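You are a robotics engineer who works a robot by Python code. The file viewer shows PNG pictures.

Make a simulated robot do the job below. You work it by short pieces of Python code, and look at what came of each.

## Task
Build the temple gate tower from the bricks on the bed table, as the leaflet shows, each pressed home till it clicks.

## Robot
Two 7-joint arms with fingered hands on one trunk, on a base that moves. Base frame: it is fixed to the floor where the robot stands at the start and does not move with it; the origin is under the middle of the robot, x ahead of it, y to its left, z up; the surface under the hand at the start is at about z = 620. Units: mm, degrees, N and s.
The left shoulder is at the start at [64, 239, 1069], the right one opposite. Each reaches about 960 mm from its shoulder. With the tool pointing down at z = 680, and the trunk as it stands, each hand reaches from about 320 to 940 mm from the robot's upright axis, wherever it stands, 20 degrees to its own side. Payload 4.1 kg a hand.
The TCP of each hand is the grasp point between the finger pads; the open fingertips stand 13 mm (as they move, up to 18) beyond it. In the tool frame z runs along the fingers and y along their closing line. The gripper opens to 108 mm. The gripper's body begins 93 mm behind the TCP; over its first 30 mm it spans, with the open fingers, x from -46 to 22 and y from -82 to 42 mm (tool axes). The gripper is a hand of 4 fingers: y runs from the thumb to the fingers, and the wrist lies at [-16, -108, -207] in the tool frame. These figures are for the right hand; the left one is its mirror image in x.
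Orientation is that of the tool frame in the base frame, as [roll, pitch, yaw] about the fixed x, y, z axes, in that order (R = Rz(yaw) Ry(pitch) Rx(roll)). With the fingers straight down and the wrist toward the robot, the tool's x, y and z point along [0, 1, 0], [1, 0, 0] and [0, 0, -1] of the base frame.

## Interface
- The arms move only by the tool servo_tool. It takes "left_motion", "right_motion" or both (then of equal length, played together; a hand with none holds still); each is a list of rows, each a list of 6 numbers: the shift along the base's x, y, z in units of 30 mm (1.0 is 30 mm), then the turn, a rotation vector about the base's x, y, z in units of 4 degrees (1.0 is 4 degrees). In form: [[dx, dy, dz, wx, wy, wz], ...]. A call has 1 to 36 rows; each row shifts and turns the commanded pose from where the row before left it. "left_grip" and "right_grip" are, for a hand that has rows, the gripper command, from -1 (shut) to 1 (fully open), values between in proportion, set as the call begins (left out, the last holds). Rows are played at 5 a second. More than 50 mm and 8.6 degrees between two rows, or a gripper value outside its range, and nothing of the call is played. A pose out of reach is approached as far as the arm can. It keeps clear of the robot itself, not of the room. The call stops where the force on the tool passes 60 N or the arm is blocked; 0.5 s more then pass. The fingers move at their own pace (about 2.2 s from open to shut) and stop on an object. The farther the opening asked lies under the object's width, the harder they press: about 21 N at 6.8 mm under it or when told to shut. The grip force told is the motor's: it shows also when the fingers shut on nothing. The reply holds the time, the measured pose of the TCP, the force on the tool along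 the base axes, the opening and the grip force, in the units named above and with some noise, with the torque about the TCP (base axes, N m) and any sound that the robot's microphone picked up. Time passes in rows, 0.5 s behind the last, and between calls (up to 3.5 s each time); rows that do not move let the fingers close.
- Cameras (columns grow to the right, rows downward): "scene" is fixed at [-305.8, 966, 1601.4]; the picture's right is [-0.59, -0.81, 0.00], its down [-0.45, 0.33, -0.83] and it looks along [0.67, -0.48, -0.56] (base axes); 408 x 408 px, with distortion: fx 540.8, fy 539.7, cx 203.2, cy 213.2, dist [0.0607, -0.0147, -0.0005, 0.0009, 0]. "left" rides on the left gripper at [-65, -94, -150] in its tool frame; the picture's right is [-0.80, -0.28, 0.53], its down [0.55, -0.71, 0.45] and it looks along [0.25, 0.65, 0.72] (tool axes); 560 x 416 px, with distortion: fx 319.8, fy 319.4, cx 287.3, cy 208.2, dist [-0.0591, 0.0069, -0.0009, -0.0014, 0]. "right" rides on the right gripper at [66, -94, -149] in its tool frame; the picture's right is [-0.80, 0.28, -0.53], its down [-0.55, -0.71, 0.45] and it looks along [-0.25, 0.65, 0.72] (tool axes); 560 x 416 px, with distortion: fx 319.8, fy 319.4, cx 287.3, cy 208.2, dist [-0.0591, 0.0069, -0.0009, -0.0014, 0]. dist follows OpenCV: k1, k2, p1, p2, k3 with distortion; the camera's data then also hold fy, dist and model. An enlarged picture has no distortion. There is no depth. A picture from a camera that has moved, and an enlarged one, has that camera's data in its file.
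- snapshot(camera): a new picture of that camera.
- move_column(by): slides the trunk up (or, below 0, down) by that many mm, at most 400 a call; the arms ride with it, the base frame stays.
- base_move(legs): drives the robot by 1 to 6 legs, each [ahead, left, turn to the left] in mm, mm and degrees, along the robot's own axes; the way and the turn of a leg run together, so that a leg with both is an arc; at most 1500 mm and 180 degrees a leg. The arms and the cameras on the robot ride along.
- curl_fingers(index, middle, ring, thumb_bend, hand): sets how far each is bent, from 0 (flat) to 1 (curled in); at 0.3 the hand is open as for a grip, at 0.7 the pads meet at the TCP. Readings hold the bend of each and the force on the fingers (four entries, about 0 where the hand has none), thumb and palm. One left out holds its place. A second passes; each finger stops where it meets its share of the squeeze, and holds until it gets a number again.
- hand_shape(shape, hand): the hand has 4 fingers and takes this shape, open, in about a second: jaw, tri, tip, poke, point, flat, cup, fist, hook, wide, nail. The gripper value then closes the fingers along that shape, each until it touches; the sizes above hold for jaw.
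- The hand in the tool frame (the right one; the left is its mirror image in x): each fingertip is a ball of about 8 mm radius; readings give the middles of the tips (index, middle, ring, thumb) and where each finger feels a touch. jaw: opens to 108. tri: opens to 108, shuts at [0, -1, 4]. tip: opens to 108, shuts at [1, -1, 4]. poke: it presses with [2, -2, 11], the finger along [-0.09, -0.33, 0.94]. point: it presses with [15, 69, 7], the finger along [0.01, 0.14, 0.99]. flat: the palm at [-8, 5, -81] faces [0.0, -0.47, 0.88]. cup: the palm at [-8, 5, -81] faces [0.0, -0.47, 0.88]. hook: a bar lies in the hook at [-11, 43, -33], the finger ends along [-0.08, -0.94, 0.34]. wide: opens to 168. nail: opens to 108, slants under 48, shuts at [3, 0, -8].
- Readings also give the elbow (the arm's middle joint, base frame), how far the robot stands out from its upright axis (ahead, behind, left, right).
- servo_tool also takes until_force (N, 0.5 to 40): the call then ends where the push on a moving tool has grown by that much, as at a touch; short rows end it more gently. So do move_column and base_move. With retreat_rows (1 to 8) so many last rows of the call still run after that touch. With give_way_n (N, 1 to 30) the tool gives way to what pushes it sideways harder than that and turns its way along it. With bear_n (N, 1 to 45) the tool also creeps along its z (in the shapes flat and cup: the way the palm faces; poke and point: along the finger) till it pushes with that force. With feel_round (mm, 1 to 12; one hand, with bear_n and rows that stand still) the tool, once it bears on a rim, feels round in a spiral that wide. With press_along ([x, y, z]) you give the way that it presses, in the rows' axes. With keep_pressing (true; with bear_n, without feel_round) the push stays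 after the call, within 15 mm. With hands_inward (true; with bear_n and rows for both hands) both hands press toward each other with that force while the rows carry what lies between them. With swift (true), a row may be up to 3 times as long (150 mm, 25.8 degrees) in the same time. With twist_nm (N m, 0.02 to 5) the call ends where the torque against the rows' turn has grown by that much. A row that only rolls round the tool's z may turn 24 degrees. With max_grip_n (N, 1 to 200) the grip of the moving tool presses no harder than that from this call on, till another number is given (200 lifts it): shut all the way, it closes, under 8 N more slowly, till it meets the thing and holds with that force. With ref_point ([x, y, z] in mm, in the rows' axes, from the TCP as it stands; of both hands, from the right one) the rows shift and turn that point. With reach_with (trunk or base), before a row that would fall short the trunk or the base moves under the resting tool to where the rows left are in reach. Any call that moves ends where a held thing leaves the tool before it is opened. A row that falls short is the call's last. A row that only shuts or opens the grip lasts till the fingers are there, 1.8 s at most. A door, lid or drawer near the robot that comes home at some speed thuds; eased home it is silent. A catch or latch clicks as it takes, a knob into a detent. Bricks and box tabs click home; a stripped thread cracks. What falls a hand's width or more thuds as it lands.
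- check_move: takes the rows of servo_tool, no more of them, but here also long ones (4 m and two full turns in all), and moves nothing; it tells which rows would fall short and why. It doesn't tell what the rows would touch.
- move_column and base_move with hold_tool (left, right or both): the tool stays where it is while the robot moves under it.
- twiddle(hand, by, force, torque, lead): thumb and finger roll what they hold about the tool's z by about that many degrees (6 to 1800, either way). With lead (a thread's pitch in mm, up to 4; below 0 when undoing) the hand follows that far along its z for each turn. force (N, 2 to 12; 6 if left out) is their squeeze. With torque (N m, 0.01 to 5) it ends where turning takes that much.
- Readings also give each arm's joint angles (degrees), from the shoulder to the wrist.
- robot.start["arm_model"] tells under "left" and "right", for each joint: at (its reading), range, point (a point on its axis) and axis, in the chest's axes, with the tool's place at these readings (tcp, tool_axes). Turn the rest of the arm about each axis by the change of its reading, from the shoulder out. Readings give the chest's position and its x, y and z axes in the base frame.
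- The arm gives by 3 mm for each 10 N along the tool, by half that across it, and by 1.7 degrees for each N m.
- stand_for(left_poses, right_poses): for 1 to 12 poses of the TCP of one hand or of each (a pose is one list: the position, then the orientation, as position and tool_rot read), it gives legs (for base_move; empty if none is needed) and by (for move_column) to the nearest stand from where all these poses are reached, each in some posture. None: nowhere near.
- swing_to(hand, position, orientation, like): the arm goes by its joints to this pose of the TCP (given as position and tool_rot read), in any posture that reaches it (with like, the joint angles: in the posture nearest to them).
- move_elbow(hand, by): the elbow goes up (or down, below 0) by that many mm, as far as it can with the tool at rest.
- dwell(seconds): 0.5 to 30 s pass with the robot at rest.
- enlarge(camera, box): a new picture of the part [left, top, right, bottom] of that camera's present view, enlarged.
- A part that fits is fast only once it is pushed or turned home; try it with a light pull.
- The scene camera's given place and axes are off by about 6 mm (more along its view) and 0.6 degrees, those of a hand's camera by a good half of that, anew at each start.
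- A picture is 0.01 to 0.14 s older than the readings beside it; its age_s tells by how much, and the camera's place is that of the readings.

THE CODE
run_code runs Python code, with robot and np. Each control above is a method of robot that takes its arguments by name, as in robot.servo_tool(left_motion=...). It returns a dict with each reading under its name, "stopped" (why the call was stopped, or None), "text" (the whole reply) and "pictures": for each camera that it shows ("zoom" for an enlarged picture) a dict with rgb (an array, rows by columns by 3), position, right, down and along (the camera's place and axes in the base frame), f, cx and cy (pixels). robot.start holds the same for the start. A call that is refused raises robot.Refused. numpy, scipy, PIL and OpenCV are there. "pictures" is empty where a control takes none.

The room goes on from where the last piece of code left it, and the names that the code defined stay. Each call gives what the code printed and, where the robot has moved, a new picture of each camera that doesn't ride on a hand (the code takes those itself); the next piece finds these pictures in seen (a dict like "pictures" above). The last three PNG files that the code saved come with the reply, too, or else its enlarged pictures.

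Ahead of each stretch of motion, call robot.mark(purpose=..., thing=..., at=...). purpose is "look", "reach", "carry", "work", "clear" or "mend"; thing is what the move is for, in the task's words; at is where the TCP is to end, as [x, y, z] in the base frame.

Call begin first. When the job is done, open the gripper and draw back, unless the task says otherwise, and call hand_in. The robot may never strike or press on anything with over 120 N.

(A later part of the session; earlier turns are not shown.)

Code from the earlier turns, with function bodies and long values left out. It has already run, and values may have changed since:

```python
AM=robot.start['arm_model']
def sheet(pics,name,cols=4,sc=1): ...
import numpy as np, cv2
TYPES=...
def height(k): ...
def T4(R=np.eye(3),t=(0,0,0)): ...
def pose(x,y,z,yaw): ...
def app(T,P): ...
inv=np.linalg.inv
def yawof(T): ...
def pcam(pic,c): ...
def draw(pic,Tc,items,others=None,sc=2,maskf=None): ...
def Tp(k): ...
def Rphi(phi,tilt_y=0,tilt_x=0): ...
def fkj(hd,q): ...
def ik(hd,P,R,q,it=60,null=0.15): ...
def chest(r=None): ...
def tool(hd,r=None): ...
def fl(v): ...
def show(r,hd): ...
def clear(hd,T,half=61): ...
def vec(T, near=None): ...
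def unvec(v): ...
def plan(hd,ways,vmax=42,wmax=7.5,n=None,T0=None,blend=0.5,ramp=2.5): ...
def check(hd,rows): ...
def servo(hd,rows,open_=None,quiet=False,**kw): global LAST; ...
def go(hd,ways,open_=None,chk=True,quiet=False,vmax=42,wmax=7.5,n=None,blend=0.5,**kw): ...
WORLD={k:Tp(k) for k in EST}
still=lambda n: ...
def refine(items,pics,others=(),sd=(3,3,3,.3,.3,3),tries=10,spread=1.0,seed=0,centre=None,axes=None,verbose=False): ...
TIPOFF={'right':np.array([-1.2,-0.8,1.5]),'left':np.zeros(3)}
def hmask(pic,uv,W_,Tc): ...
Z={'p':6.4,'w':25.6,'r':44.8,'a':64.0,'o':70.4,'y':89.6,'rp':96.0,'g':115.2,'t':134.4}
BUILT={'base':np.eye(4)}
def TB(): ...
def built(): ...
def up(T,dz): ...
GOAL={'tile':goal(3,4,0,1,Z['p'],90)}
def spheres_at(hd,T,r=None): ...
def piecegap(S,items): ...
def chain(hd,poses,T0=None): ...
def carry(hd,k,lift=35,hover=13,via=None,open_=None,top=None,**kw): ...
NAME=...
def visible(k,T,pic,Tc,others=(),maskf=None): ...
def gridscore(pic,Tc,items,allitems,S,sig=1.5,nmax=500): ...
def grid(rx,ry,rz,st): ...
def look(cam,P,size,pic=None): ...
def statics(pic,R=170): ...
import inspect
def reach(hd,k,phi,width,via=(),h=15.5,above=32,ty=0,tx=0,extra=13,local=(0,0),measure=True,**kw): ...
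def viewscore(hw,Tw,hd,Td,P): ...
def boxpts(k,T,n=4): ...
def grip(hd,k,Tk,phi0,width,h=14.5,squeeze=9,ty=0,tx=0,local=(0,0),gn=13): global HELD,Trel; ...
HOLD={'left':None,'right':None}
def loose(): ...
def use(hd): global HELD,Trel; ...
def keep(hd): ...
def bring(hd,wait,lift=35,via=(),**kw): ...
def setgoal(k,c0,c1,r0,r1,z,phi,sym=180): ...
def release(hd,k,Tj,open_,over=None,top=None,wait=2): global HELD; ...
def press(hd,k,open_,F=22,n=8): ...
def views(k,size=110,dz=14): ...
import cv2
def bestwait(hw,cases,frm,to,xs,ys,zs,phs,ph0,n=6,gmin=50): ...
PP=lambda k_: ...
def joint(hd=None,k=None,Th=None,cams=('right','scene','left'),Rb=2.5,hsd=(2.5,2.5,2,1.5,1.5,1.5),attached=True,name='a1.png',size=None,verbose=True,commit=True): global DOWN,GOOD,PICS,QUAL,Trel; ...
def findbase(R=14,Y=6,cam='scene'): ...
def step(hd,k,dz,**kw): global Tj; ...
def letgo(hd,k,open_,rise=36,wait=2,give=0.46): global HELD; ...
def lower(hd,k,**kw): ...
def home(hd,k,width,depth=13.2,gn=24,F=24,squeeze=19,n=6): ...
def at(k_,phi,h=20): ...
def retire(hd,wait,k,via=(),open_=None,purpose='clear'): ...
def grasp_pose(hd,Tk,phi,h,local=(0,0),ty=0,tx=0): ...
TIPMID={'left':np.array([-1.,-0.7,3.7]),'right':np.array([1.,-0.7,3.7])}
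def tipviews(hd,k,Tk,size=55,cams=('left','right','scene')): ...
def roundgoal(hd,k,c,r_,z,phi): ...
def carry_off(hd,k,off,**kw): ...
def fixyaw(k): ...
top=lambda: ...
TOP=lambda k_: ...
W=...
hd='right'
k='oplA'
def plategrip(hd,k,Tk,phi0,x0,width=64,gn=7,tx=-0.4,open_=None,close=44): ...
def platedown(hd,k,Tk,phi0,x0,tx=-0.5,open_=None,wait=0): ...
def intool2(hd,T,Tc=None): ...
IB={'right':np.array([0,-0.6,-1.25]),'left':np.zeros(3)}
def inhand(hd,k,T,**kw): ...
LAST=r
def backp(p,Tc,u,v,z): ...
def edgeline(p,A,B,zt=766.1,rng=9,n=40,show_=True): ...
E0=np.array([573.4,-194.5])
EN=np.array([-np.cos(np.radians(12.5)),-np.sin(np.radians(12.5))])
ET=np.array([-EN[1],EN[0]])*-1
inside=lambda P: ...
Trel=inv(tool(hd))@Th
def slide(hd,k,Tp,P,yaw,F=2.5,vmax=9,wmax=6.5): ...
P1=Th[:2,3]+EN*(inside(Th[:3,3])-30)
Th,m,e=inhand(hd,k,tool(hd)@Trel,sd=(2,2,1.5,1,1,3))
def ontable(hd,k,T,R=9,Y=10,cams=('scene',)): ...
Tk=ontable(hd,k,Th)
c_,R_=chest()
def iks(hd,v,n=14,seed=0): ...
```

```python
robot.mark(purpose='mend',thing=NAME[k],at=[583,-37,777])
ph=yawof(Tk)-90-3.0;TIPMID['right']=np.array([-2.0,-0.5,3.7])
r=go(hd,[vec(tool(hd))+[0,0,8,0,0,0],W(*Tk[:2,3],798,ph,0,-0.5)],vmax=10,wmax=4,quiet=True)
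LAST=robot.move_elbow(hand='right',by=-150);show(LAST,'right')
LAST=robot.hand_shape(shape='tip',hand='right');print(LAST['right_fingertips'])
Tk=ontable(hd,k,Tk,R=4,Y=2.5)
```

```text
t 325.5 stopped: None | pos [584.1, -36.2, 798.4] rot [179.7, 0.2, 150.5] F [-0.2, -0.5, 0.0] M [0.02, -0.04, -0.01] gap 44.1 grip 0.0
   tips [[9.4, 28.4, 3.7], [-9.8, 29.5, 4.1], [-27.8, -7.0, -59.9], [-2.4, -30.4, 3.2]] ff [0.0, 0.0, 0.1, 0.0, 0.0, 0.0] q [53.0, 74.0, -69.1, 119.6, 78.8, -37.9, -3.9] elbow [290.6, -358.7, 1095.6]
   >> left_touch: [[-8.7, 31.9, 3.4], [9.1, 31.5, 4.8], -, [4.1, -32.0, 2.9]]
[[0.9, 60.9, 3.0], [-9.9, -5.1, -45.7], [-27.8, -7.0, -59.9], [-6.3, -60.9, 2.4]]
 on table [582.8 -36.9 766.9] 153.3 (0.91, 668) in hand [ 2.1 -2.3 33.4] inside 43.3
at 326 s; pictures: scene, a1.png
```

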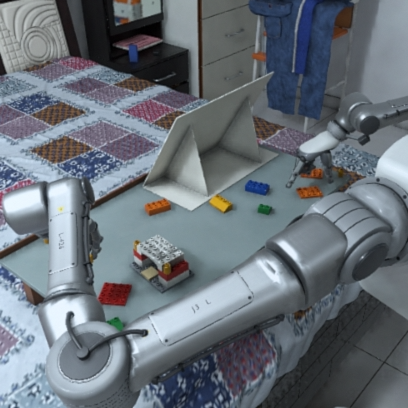

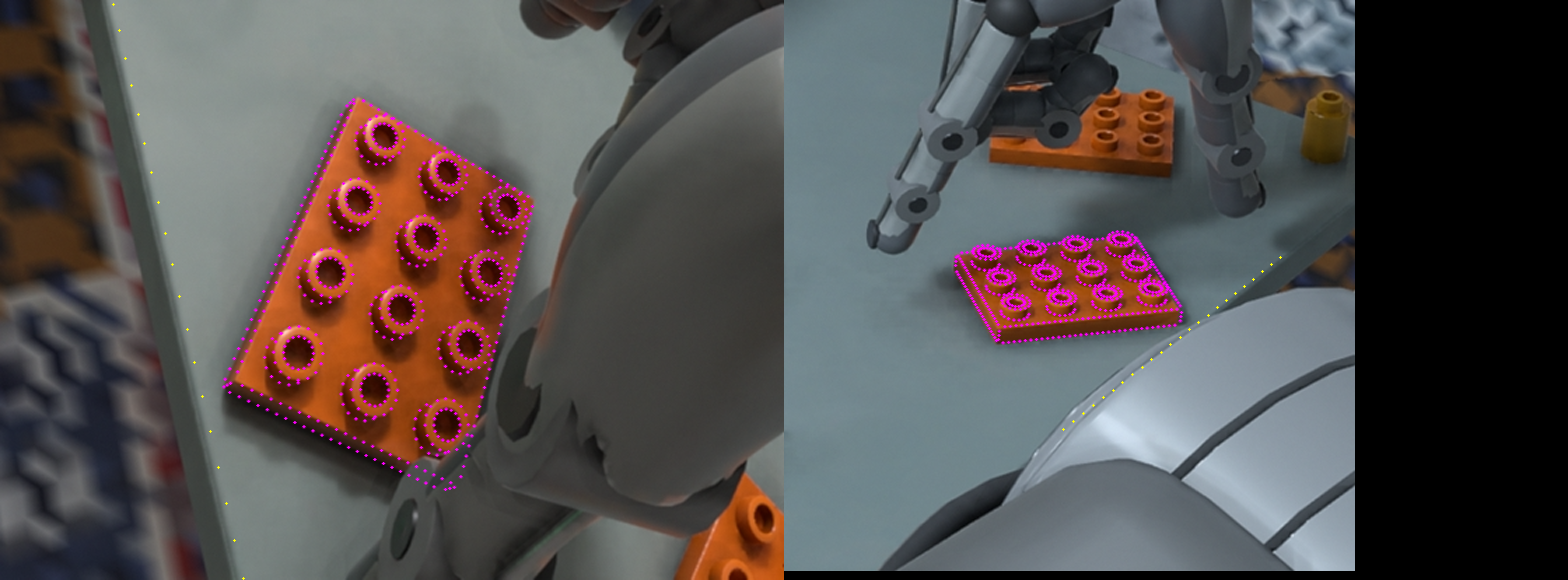

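```python
def relmove(hd,m,target,dyaw=0,dtx=0,first=0.7,**kw):
    """shift the hand so that a piece seen at m (tool frame) comes to target; sideways first"""
    T0=tool(hd);d=T0[:3,:3]@(np.array(m)-np.array(target));v=vec(T0);v1=v.copy();v1[:3]+=d;v1[3]+=dyaw;v1[5]+=dtx
    ways=[v1]
    if abs(d[2])>8: a=v1.copy();a[2]=v[2]+d[2]*(1-first);ways=[a,v1]
    rows,_=plan(hd,ways,vmax=kw.pop('vmax',6),wmax=3);return servo(hd,still(kw.pop('wait',0))+rows,**kw)
m=intool2(hd,Tk)[:3,3]+IB[hd]
r=relmove(hd,m,[-1.8,-0.5,12.0],open_=73,until_force=2.5,max_grip_n=4,quiet=True);print(r['right_position'],r['right_ft_force'],r['stopped'],r.get('right_touch'),r['right_fingertips'])
Tk=ontable(hd,k,Tk,R=3,Y=1.25)
```

```text
[580.6, -35.3, 778.8] [-0.5, 0.1, 0.0] None None [[-0.6, 43.7, 3.6], [-9.8, -3.9, -51.8], [-27.8, -7.0, -59.9], [-4.1, -44.2, 3.0]]
 on table [582.6 -37.1 767.1] 153.3 (0.89, 477) in hand [-2.1 -0.7 13. ] inside 43.0
at 329 s; pictures: scene, a1.png
```

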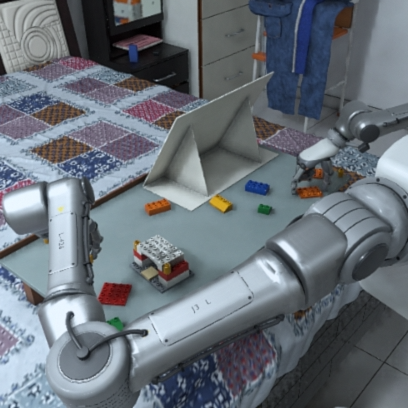

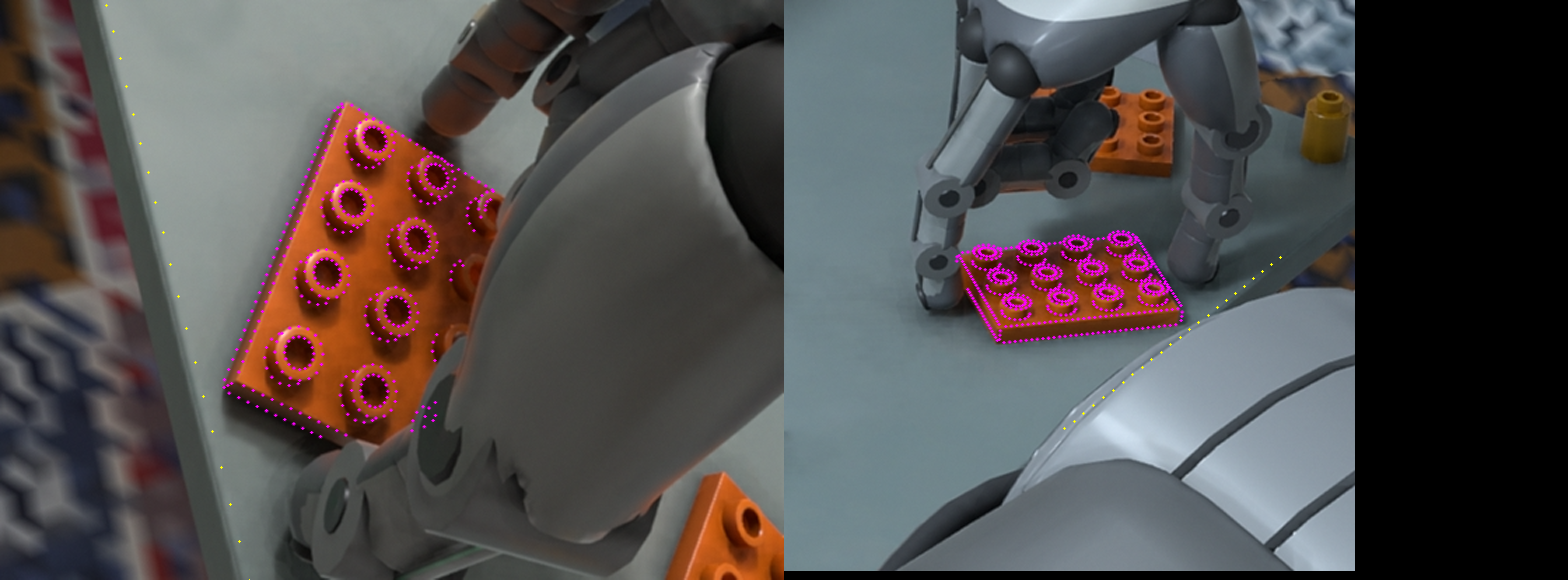

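```python
r=servo(hd,still(3),open_=57,max_grip_n=4,bear_n=4,press_along=[0,0,-1])
Tk=ontable(hd,k,Tk,R=2.4,Y=1.25,cams=())
Trel=inv(tool(hd))@Tk
P1=Tk[:2,3]+EN*(inside(Tk[:3,3])-15)
robot.mark(purpose='mend',thing=NAME[k],at=fl([*P1,778]))
r=slide(hd,k,Tk,P1,192.5,F=4,vmax=5,wmax=5)
Tk=ontable(hd,k,tool(hd)@Trel,R=8,Y=10)
```

```text
t 331.2 stopped: None | pos [580.3, -34.9, 778.2] rot [179.5, 0.3, 150.7] F [0.1, -0.6, 3.7] M [-0.04, -0.01, 0.01] gap 60.7 grip 3.8
   tips [[0.1, 34.8, 5.6], [-10.0, -2.8, -60.0], [-27.0, -5.9, -66.9], [-4.4, -40.3, 3.5]] ff [3.4, 0.0, 0.0, 0.1, 4.0, 0.0] q [51.0, 72.8, -69.9, 118.9, 75.8, -36.5, -3.3] elbow [288.7, -357.2, 1086.4]
   >> left_mean force: [0.01, -0.02, -0.28]
   >> left_touch: [[-9.6, 31.9, 3.5], [9.1, 32.3, 4.5], -, [3.7, -32.3, 3.5]]
   >> right_mean force: [-0.02, -0.42, 4.09]
   >> right_touch: [[0.3, 30.7, 8.2], -, -, [-2.8, -36.5, 8.1]]
   >> right joints allow a turn about the tool's z of: [150.0, -180.0]
 on table [581.5 -38.5 766.4] 153.6 (0.89, 446) in hand [-2.2 -2.6 12.4] inside 41.7
11 rows (np.float64(52.3), 'oplB') 185
t 333.9 stopped: None | pos [552.5, -44.3, 777.3] rot [179.5, 0.2, -170.7] F [1.0, 0.9, 3.5] M [-0.01, 0.0, -0.03] gap 60.0 grip 3.8
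   tips [[0.1, 34.8, 5.6], [-10.0, -2.8, -60.0], [-27.0, -5.9, -66.9], [-3.4, -39.1, 2.8]] ff [3.7, 0.0, 0.0, 0.0, 3.2, 0.0] q [54.1, 69.1, -64.4, 108.8, 112.1, -57.2, -61.3] elbow [314.7, -339.3, 1086.6]
   >> left_touch: [[-10.0, 32.2, 4.2], [9.5, 32.4, 4.2], -, [4.5, -31.9, 3.1]]
   >> right_touch: [[0.2, 30.7, 8.0], -, -, [-4.3, -32.9, 6.8]]
   >> right joints allow a turn about the tool's z of: [190.0, -150.0]
 on table [554.8 -43.6 765.3] -169.5 (0.89, 436) in hand [-3.3 -1.5 13. ] inside 14.5
at 334 s; pictures: scene, a1.png
```

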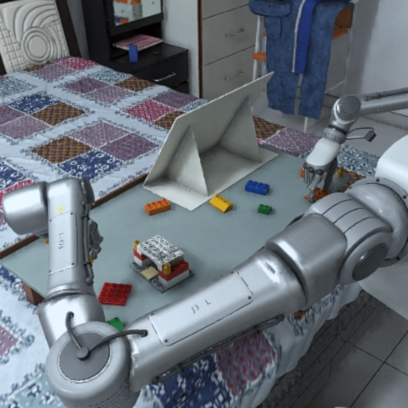

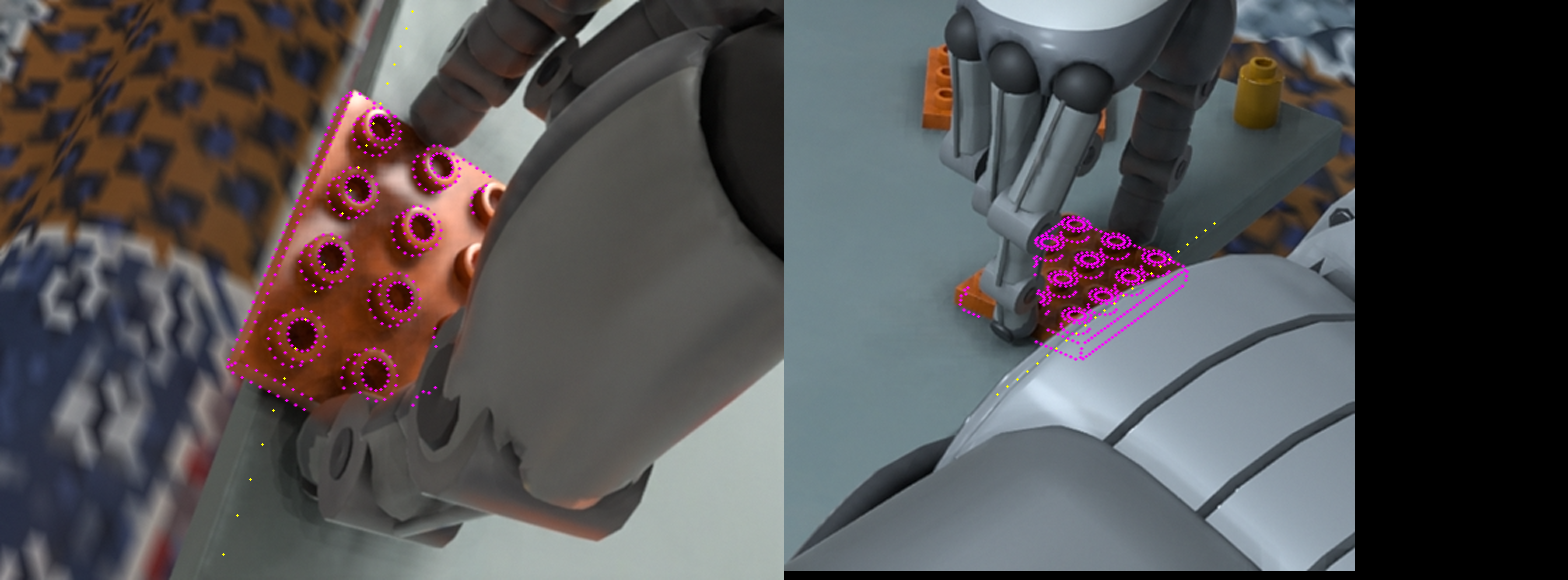

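```python
def edgestrip(hd,k,T,L=75):
    p=look(hd,app(T,[0,0,0]),150);A=app(T,[0,-L,0])[:2];B=app(T,[0,L,0])[:2]
    if np.array([-(B-A)[1],(B-A)[0]])@EN<0: A,B=B,A
    I,o,nn=edgeline(p,A,B,zt=T[2,3],rng=35,n=2*L*2)
    im=cv2.resize(np.clip((I/np.percentile(I,97))**0.8*255,0,255).astype(np.uint8),None,fx=3,fy=2,interpolation=cv2.INTER_CUBIC);im=cv2.cvtColor(im,cv2.COLOR_GRAY2RGB)
    for x in range(-35,36,5):
        X=int((x+35)*12+1.5);cv2.line(im,(X,0),(X,14),(255,0,0),1);cv2.line(im,(X,im.shape[0]-14),(X,im.shape[0]),(255,0,0),1);cv2.putText(im,str(x),(X-8,28),0,0.45,(255,0,0),1)
    sheet([im],'a1.png',1)
edgestrip(hd,k,Tk)
```

```text
at 334 s; pictures: a1.png
```

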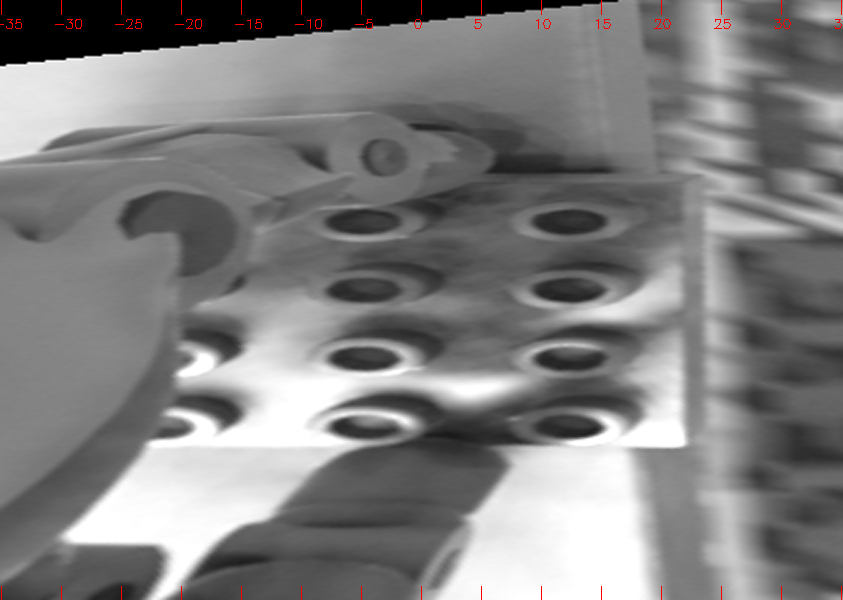

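```python
Trel=inv(tool(hd))@Tk
P1=Tk[:2,3]+EN*9.7
r=slide(hd,k,Tk,P1,yawof(Tk)+2.4,F=3,vmax=3,wmax=2)
Tk=ontable(hd,k,tool(hd)@Trel,R=4,Y=2.5,cams=());edgestrip(hd,k,Tk)
```

```text
6 rows (np.float64(52.5), 'oplB') 196
t 335.6 stopped: None | pos [543.6, -44.0, 777.5] rot [179.2, 0.1, -168.2] F [0.9, 0.3, 4.4] M [0.01, -0.03, -0.01] gap 60.0 grip 4.4
   tips [[0.1, 34.8, 5.6], [-10.0, -2.8, -60.0], [-27.0, -5.9, -66.9], [-3.4, -39.1, 2.8]] ff [3.5, 0.0, 0.0, 0.0, 3.6, 0.0] q [53.6, 69.6, -63.9, 109.5, 113.0, -58.4, -63.7] elbow [312.6, -344.6, 1087.4]
   >> left_touch: [[-10.0, 32.2, 3.9], [9.0, 32.8, 3.8], -, [3.4, -32.9, 3.5]]
   >> right_touch: [[0.3, 28.8, 7.7], -, -, [-5.0, -33.6, 6.4]]
   >> right joints allow a turn about the tool's z of: [190.0, -150.0]
 on table [547.7 -44.8 766.3] -166.7 (0.93, 424) in hand [-3.5 -1.7 12.8] inside 7.3
at 336 s; pictures: scene, a1.png
```

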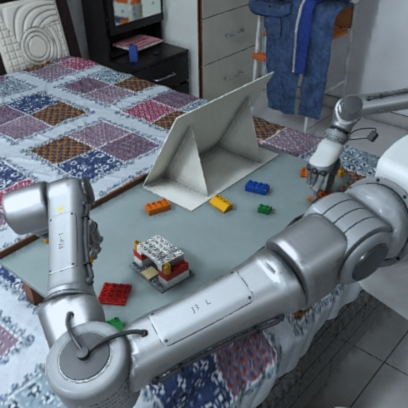

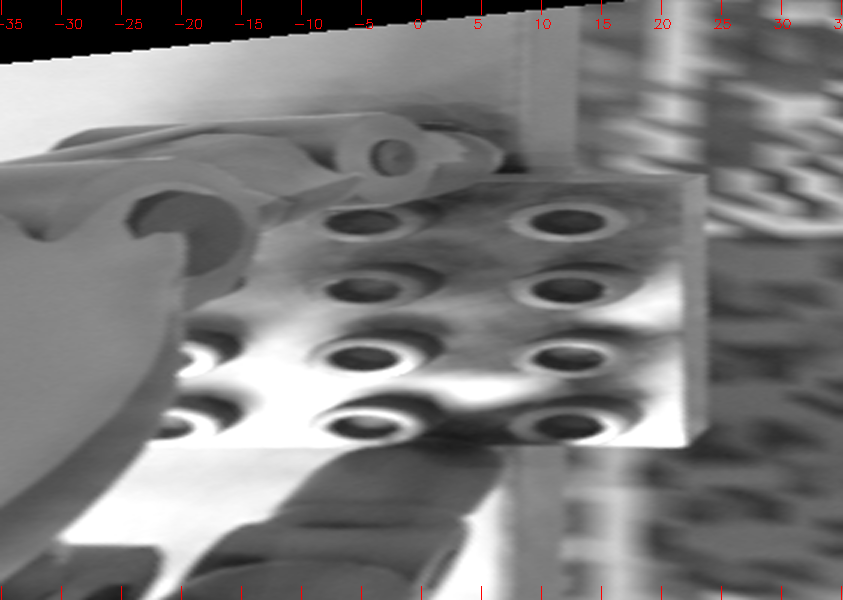

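```python
robot.mark(purpose='reach',thing=NAME[k],at=fl(tool(hd)[:3,3]+14.5*tool(hd)[:3,0]-[0,0,6]))
xt=tool(hd)[:3,0];yt=tool(hd)[:3,1]
rows=[[0,0,1.5/30,0,0,0],[0,0,2/30,0,0,0]]+[fl(np.r_[(xt*a+yt*b+[0,0,c])/30,0,0,0]) for a,b,c in ((4,-0.5,0),(6,-0.5,0),(4.5,0,0))]
r=servo(hd,rows,open_=74,quiet=True);print(r['right_position'],r['right_ft_force'],r['stopped'],r['right_fingertips'])
Tk=ontable(hd,k,Tk,R=4,Y=2.5,cams=())
m=intool2(hd,Tk)[:3,3]+IB[hd]
if LAST['stopped'] is None and abs(m[0]+18)<2.5:
    r=relmove(hd,m,[-18,-0.5,7.0],vmax=2.5,until_force=2,quiet=True);print(r['right_position'],r['right_ft_force'],r['stopped'],r.get('right_touch'))
    Tk=ontable(hd,k,Tk,R=4,Y=2.5)
```

```text
[528.9, -48.7, 781.2] [-0.1, -0.2, 0.1] None [[0.9, 43.9, 4.7], [-10.5, -4.5, -50.5], [-27.4, -8.6, -59.6], [-5.6, -45.0, 2.3]]
 on table [545.5 -46.9 766.7] -166.4 (0.87, 320) in hand [-16.9  -1.2  14.9] inside 4.7
[528.0, -50.9, 771.9] [-0.2, -1.4, -0.3] None None
 on table [545.4 -46.5 765.3] -166.4 (0.83, 277) in hand [-18.7  -0.3   7.8] inside 4.7
at 339 s; pictures: scene, a1.png
```

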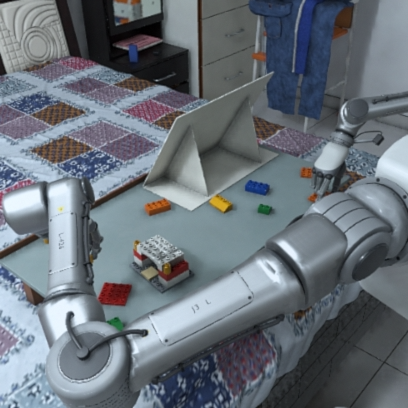

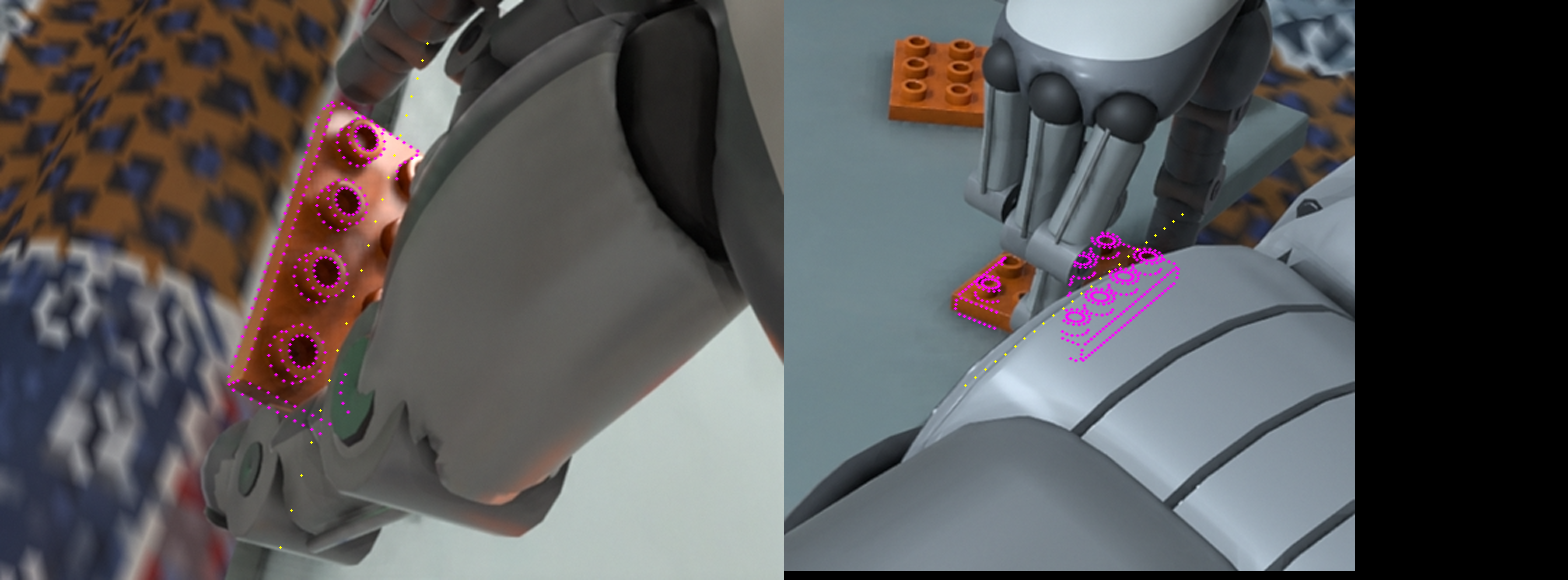

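```python
r=servo(hd,still(4),open_=50,max_grip_n=8)
Th,m,e=inhand(hd,k,Tk)
```

```text
t 340.7 stopped: None | pos [528.1, -50.9, 771.9] rot [179.2, 0.0, -168.1] F [0.9, -0.9, 0.0] M [0.02, 0.0, 0.0] gap 60.2 grip 8.1
   tips [[0.1, 35.2, 3.6], [-9.9, -2.8, -61.5], [-28.1, -7.3, -70.0], [-3.7, -38.9, 2.7]] ff [7.5, 0.0, 0.1, 0.0, 7.5, 0.1] q [51.9, 71.2, -63.8, 112.1, 112.4, -57.3, -63.4] elbow [299.6, -350.8, 1087.0]
   >> left_mean force: [-0.02, -0.02, -0.15]
   >> left_touch: [[-10.4, 32.2, 3.8], [8.3, 32.3, 3.4], -, [3.7, -31.7, 3.5]]
   >> right_mean force: [0.12, -0.15, 0.12]
   >> right_touch: [[0.2, 29.7, 4.1], -, -, [-4.2, -33.3, 3.3]]
   >> right joints allow a turn about the tool's z of: [180.0, -150.0]
 piece in hand [-18.63  -0.82   7.67] [ 0.63  0.35 -2.58] (0.88, 243)
at 341 s; pictures: scene, a1.png
```

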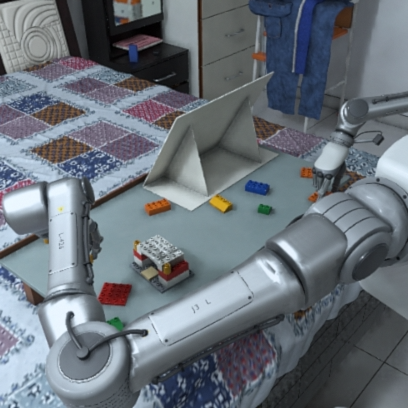

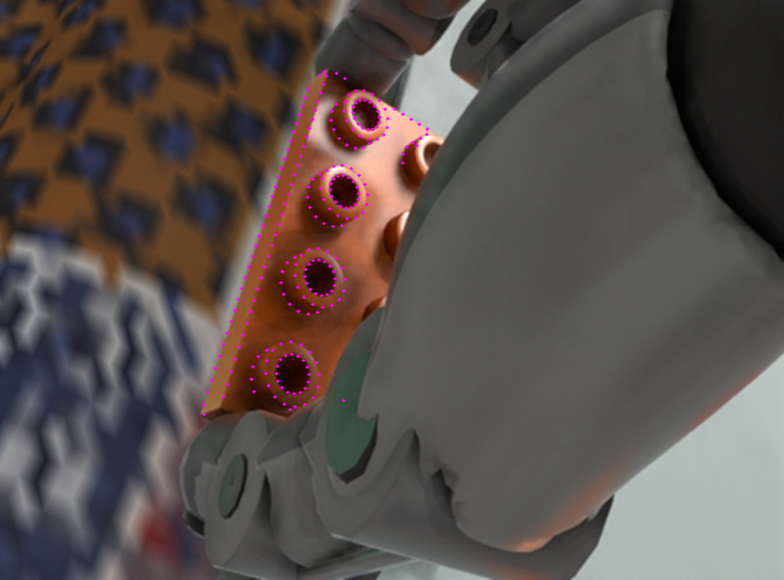

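```python
Trel=inv(tool(hd))@Th;HELD=k;keep(hd)
setgoal(k,1,3,1,4,Z['a'],95)
robot.mark(purpose='carry',thing=NAME[k],at=fl(vec(TB()@GOAL[k]@inv(Trel))[:3]))
r=servo(hd,[[0,0,f/30,0,0,0] for f in (3,6,6)])
Th,m,e=inhand(hd,k,tool(hd)@Trel,sd=(1.5,1.5,1.5,3,3,1.5))
```

```text
goal oplA hand heading 92.6 yaw 180
t 341.8 stopped: None | pos [526.2, -50.0, 786.7] rot [179.4, 0.0, -168.1] F [1.0, -0.4, -0.5] M [-0.02, -0.01, 0.0] gap 60.2 grip 7.8
   tips [[0.1, 35.2, 3.6], [-10.0, -3.1, -62.8], [-26.4, -5.8, -71.3], [-3.7, -38.9, 2.7]] ff [7.5, 0.0, 0.0, 0.0, 7.5, 0.0] q [52.6, 72.2, -63.0, 113.1, 113.2, -58.1, -62.5] elbow [297.2, -351.9, 1093.2]
   >> left_touch: [[-9.8, 31.7, 3.3], [8.9, 32.4, 4.2], -, [4.0, -32.3, 2.5]]
   >> right_touch: [[-0.1, 29.5, 3.9], -, -, [-4.2, -33.6, 2.9]]
   >> right joints allow a turn about the tool's z of: [180.0, -150.0]
 piece in hand [-18.55  -0.82   7.99] [ 0.64  1.42 -2.61] (0.91, 239)
at 342 s; pictures: scene, a1.png
```

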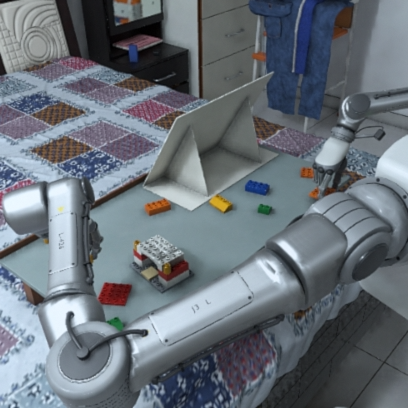

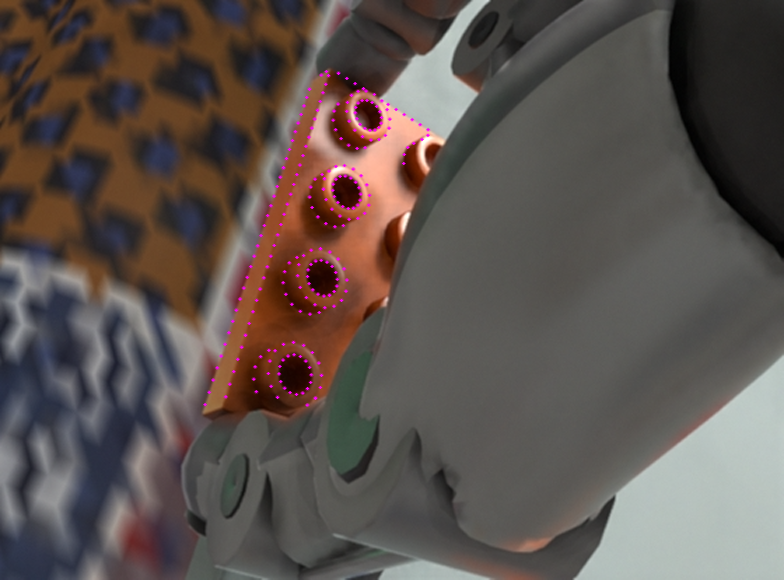

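```python
Trel=inv(tool(hd))@Th;keep(hd)
r=carry(hd,k,lift=22,hover=18,via=[W(562,60,845,99)],top=12,quiet=True);print(r['t'],r['stopped'],r['right_grip_force'],r.get('right_touch'),r['right_joint angles'])
Th,m,e=inhand(hd,k,tool(hd)@Trel,sd=(1.5,1.5,1.5,4,4,1.5));Trel=inv(tool(hd))@Th
Tj=joint(hd,k)
if GOOD: keep(hd)
```

```text
gaps: other hand 62 fingers (np.float64(9.3), 'archA') piece (np.float64(13.7), 'archA') stand 110
346.1 None 8.1 [[-0.3, 30.1, 3.3], None, None, [-4.7, -33.1, 3.1]] [82.7, 9.1, -74.1, 84.1, 81.4, -50.9, -3.3]
 piece in hand [-18.53  -0.67   8.8 ] [ 0.81  3.28 -2.71] (0.85, 241)
 in hand [-0.01  0.04 -0.06 -0.03  0.03 -0.05] 0.86
 base [ 0.09 -0.14  0.01] cams {'right': [0.2, -0.2, 0.8], 'scene': [-0.0, 0.0, 0.0], 'left': [0.5, 0.4, -0.1]} 
 q {'r.built': (0.84, 2525), 'r.held': (0.88, 486), 's.built': (0.9, 2039), 's.held': (0.78, 574), 'l.built': (0.79, 3199), 'l.held': (0.57, 734)}
ERR oplA [ 2.04  1.43 18.01 -0.42  2.31 -0.  ] sd [0.16 0.14 0.04 0.08 0.12 0.07]
at 346 s; pictures: scene, a1.png
```

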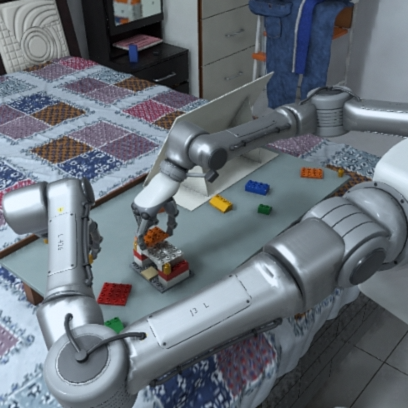

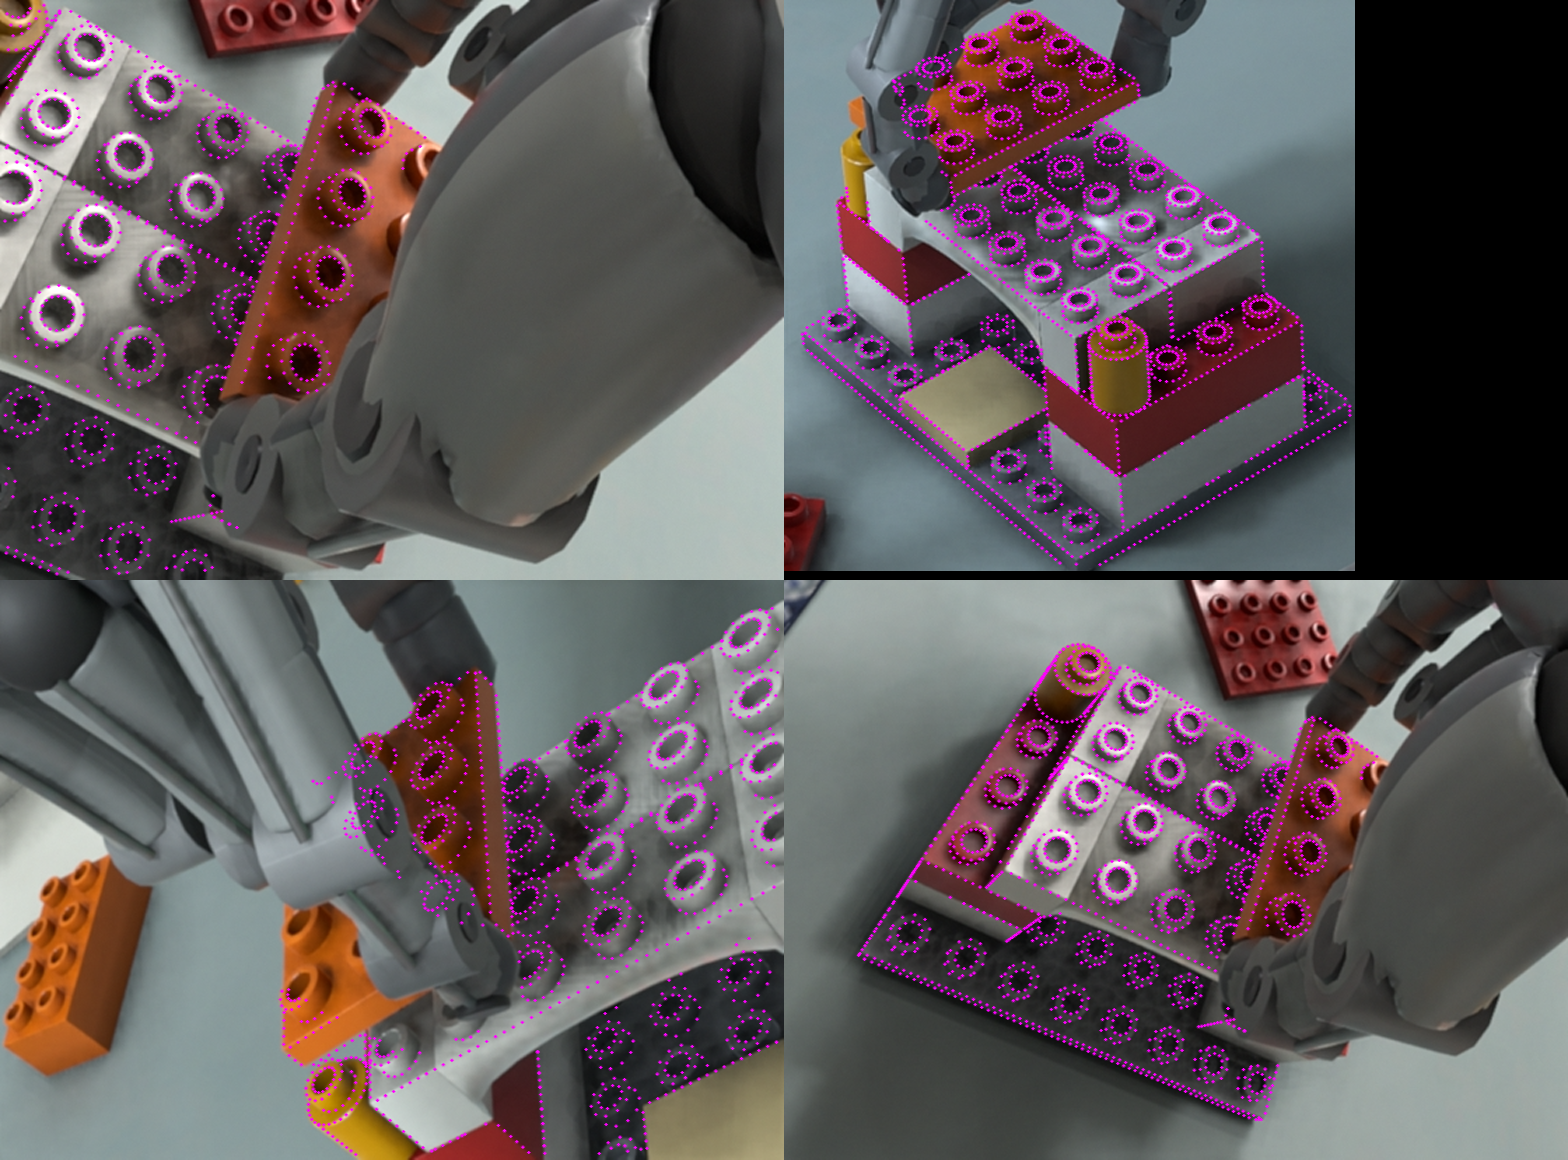

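```python
ok=lower(hd,k);print(LAST['right_touch'],LAST['right_finger forces'])
```

```text
pos [556.6, 484.2, 842.6] F [1.0, 0.9, 0.3] grip 7.5 None 
 in hand [-0.61 -1.37  0.45 -0.06 -0.61 -0.12] 0.95
 base [-0.05  0.08  0.06] cams {'right': [1.8, 0.8, -0.5], 'scene': [-0.0, 0.0, 0.0], 'left': [0.4, 0.5, -0.1]} 
 q {'r.built': (0.85, 2398), 'r.held': (0.94, 470), 's.built': (0.9, 1727), 's.held': (0.79, 569), 'l.built': (0.79, 2837), 'l.held': (0.6, 686)}
ERR oplA [-0.1  -0.64  6.97 -0.02 -0.29 -0.06] sd [0.16 0.14 0.04 0.08 0.11 0.08]
pos [556.4, 483.6, 838.0] F [0.3, -1.3, 1.8] grip 7.8 None 
 in hand [ 0.87  1.11  1.15 -0.18 -0.83 -0.05] 0.95
 base [-0.29 -0.07 -0.07] cams {'right': [0.9, 0.6, 0.0], 'scene': [-0.0, 0.0, 0.0], 'left': [0.5, 0.5, -0.2]} 
 q {'r.built': (0.86, 2355), 'r.held': (0.95, 488), 's.built': (0.89, 1660), 's.held': (0.8, 555), 'l.built': (0.79, 2754), 'l.held': (0.62, 676)}
ERR oplA [ 0.02  0.05  3.78 -0.02 -1.09  0.02] sd [0.16 0.14 0.04 0.09 0.11 0.08]
in the lead-in: True
[[-0.1, 30.2, 4.2], None, None, [-4.0, -33.9, 3.3]] [6.8, 0.0, 0.1, 0.1, 7.7, 0.0]
at 350 s; pictures: scene, a1.png
```

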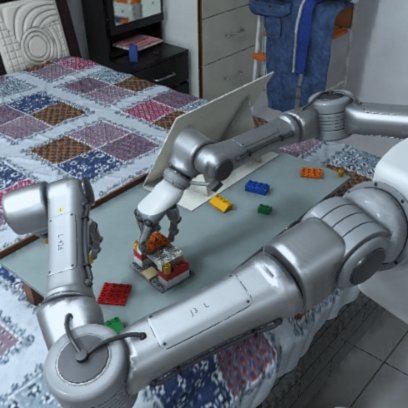

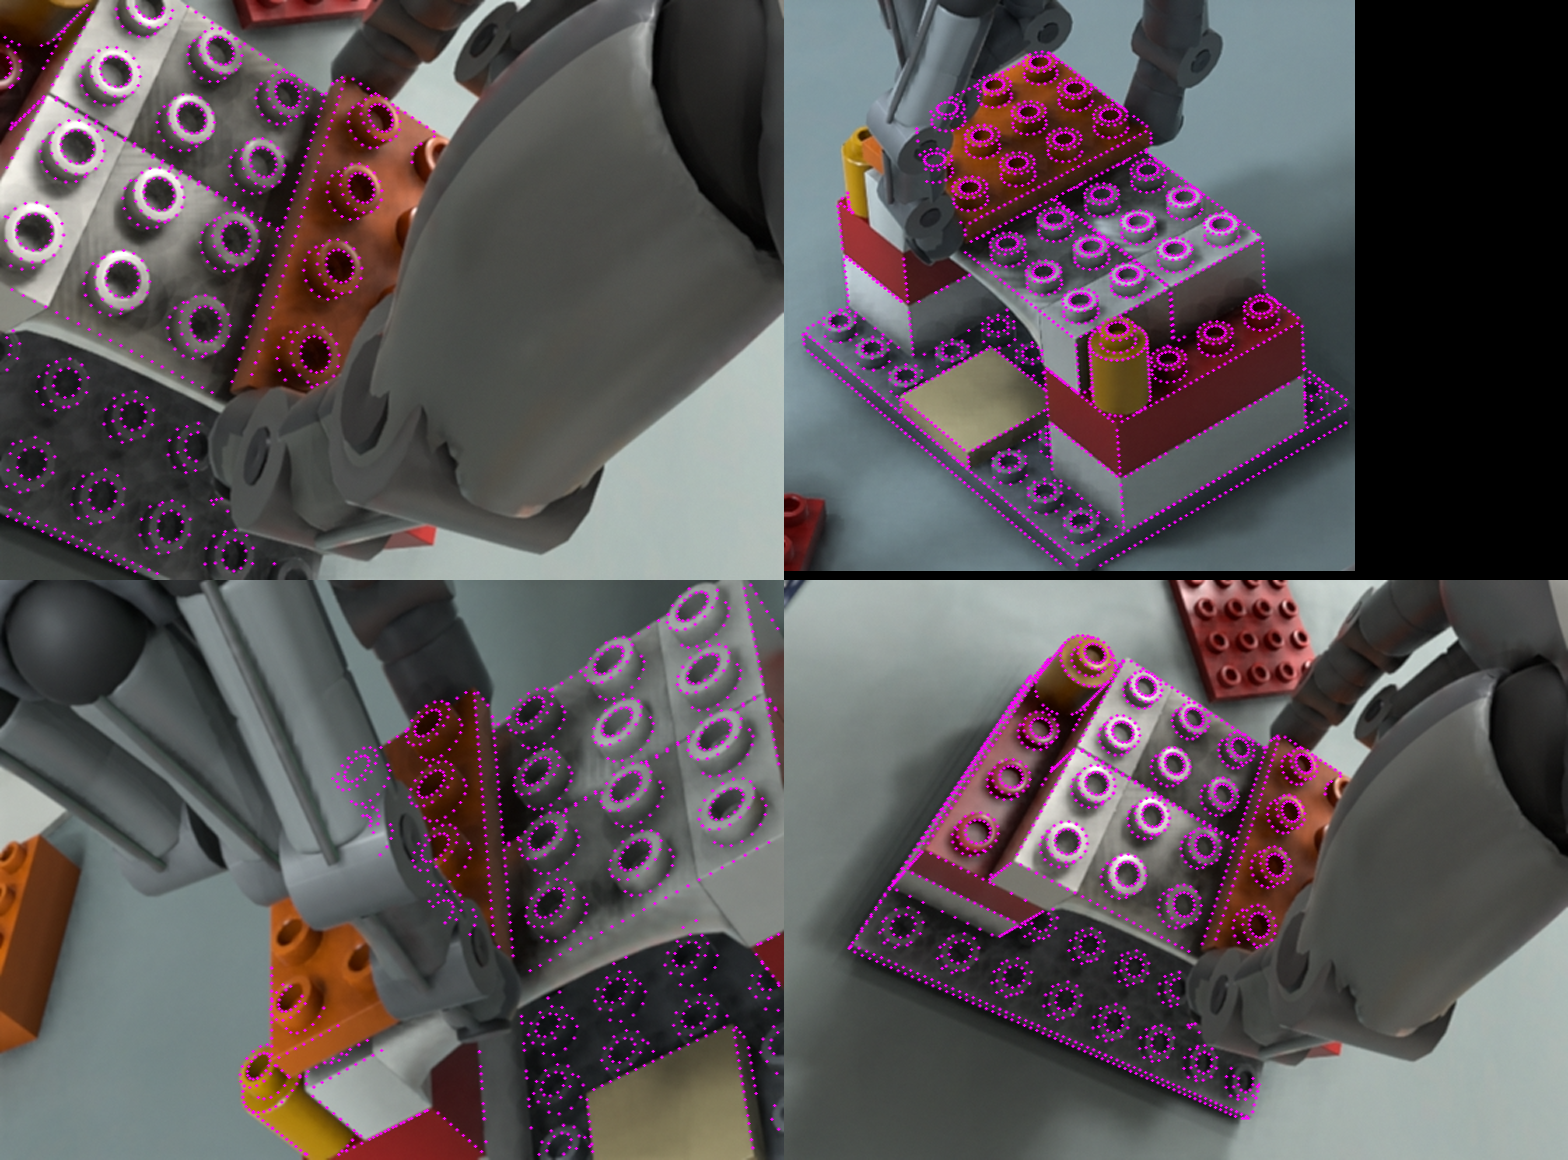

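```python
def overtop(hd,k,Tj,open_,tipmid,phi=None,tx=-1.0,clearz=3.5,local=(0,0),wait=2,top=None):
    """let go, rise, and stand with the tips just over the studs of the piece"""
    global HELD
    T0=tool(hd);v=vec(T0);Tp=T0@inv(DOWNFIX(hd))@Tj if 0 else Tj
    M=intool2(hd,inv(DOWN_) @Tj) if 0 else None
    Tp=T0@Trel                      # the piece as this arm knows it
    phi=v[3] if phi is None else phi;R=Rphi(phi,0,tx);ht=(height(k)+4.3 if top is None else top)
    P=app(Tp,[local[0],local[1],0])+[0,0,ht+9.5+clearz]+R@TIPOFF[hd]-R@np.array(tipmid);g=W(*P,phi,0,tx);a=v.copy();a[2]=g[2]+1
    robot.mark(purpose='work',thing=NAME[k],at=fl(P-[0,0,clearz+3.5]))
    rows,_=plan(hd,[a,g],vmax=9,wmax=3,blend=0.3)
    r=servo(hd,still(wait)+rows,open_=open_,quiet=True);HOLD[hd]=None;HELD=None;WORLD[k]=Tj;BUILT[k]=GOAL[k]
    print(' over',r[hd+'_position'],r[hd+'_ft_force'],r['stopped'])
    Tk=joint(hd,k,Th=Tj,attached=False,Rb=1.5)
    Tn,m,e=inhand(hd,k,inv(tool(hd)@np.eye(4))@tool(hd)@T4()@Tk if 0 else Tk)
    return Tk,m
Tk,m=overtop(hd,k,Tj,74,[-0.8,-0.3,3.7],phi=yawof(TB())+88.5)
```

```text
over [574.7, 483.8, 857.2] [0.2, 0.7, 0.8] None
 base [ 0.08  0.04 -0.06] cams {'right': [0.3, 0.4, 0.4], 'scene': [-0.0, 0.0, 0.1], 'left': [0.5, 0.5, -0.0]} 
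 q {'r.built': (0.85, 2262), 'r.held': (0.93, 1194), 's.built': (0.9, 1766), 's.held': (0.91, 634), 'l.built': (0.79, 2779), 'l.held': (0.82, 1120)}
ERR oplA [ 0.03  0.12  3.9   0.   -1.53  0.1 ] sd [0.16 0.14 0.03 0.08 0.11 0.07]
 piece in hand [-0.28 -0.41 25.38] [ 1.31 -1.51 -1.38] (0.94, 596)
at 353 s; pictures: scene, a1.png
```

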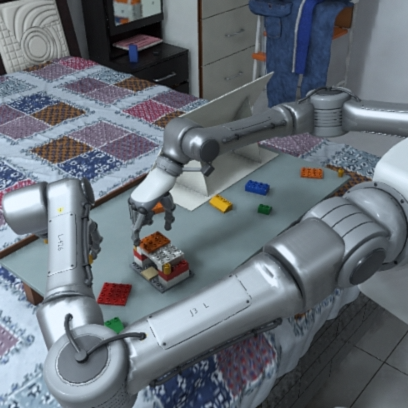

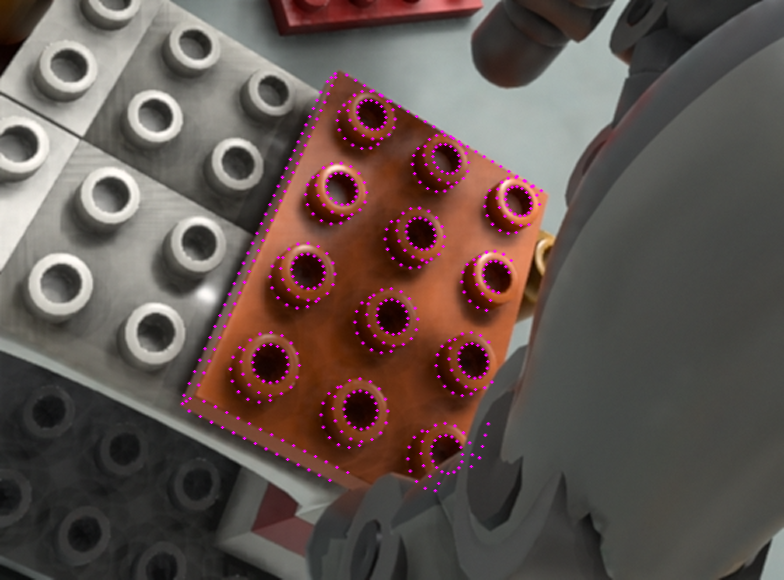

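```python
r=servo(hd,[[0,0,3.5/30,0,0,0]]+still(1),quiet=True)
r=servo(hd,still(9),open_=30,max_grip_n=20,bear_n=28,press_along=[0,0,-1])
Tk=joint(hd,k,Th=up(TB()@GOAL[k],0.5),attached=False)
```

```text
t 357.0 stopped: None | pos [574.6, 485.9, 853.4] rot [178.7, 0.0, -176.2] F [-0.9, -0.7, 28.1] M [-0.03, 0.07, 0.0] gap 29.6 grip 0.1
   tips [[-0.6, 20.3, 4.6], [-8.5, -4.5, -50.2], [-26.4, -8.3, -60.5], [-1.0, -21.6, 3.0]] ff [14.4, 0.0, 0.0, 0.0, 13.6, 0.1] q [82.1, 7.6, -71.7, 78.2, 86.2, -52.4, -11.2] elbow [471.4, 52.8, 1071.6]
   >> left_mean force: [0.06, -0.06, 0.06]
   >> left_touch: [[-9.0, 32.1, 5.0], [9.1, 31.1, 5.1], -, [3.5, -32.1, 3.2]]
   >> right_mean force: [-0.04, -1.05, 21.3]
   >> right_touch: [[3.5, 22.2, 12.6], -, -, [3.0, -24.2, 12.6]]
   >> right joints allow a turn about the tool's z of: [130.0, -40.0]
 base [-0.07  0.02  0.02] cams {'right': [1.2, 0.5, 0.1], 'scene': [-0.0, 0.0, 0.1], 'left': [0.0, 0.4, -1.1]} 
 q {'r.built': (0.87, 2484), 'r.held': (0.86, 892), 's.built': (0.89, 1873), 's.held': (0.86, 493), 'l.built': (0.8, 3005), 'l.held': (0.74, 946)}
ERR oplA [ 0.11  0.1   2.03  1.4  -3.21 -0.02] sd [0.16 0.14 0.03 0.08 0.11 0.07]
at 357 s; pictures: scene, a1.png
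```

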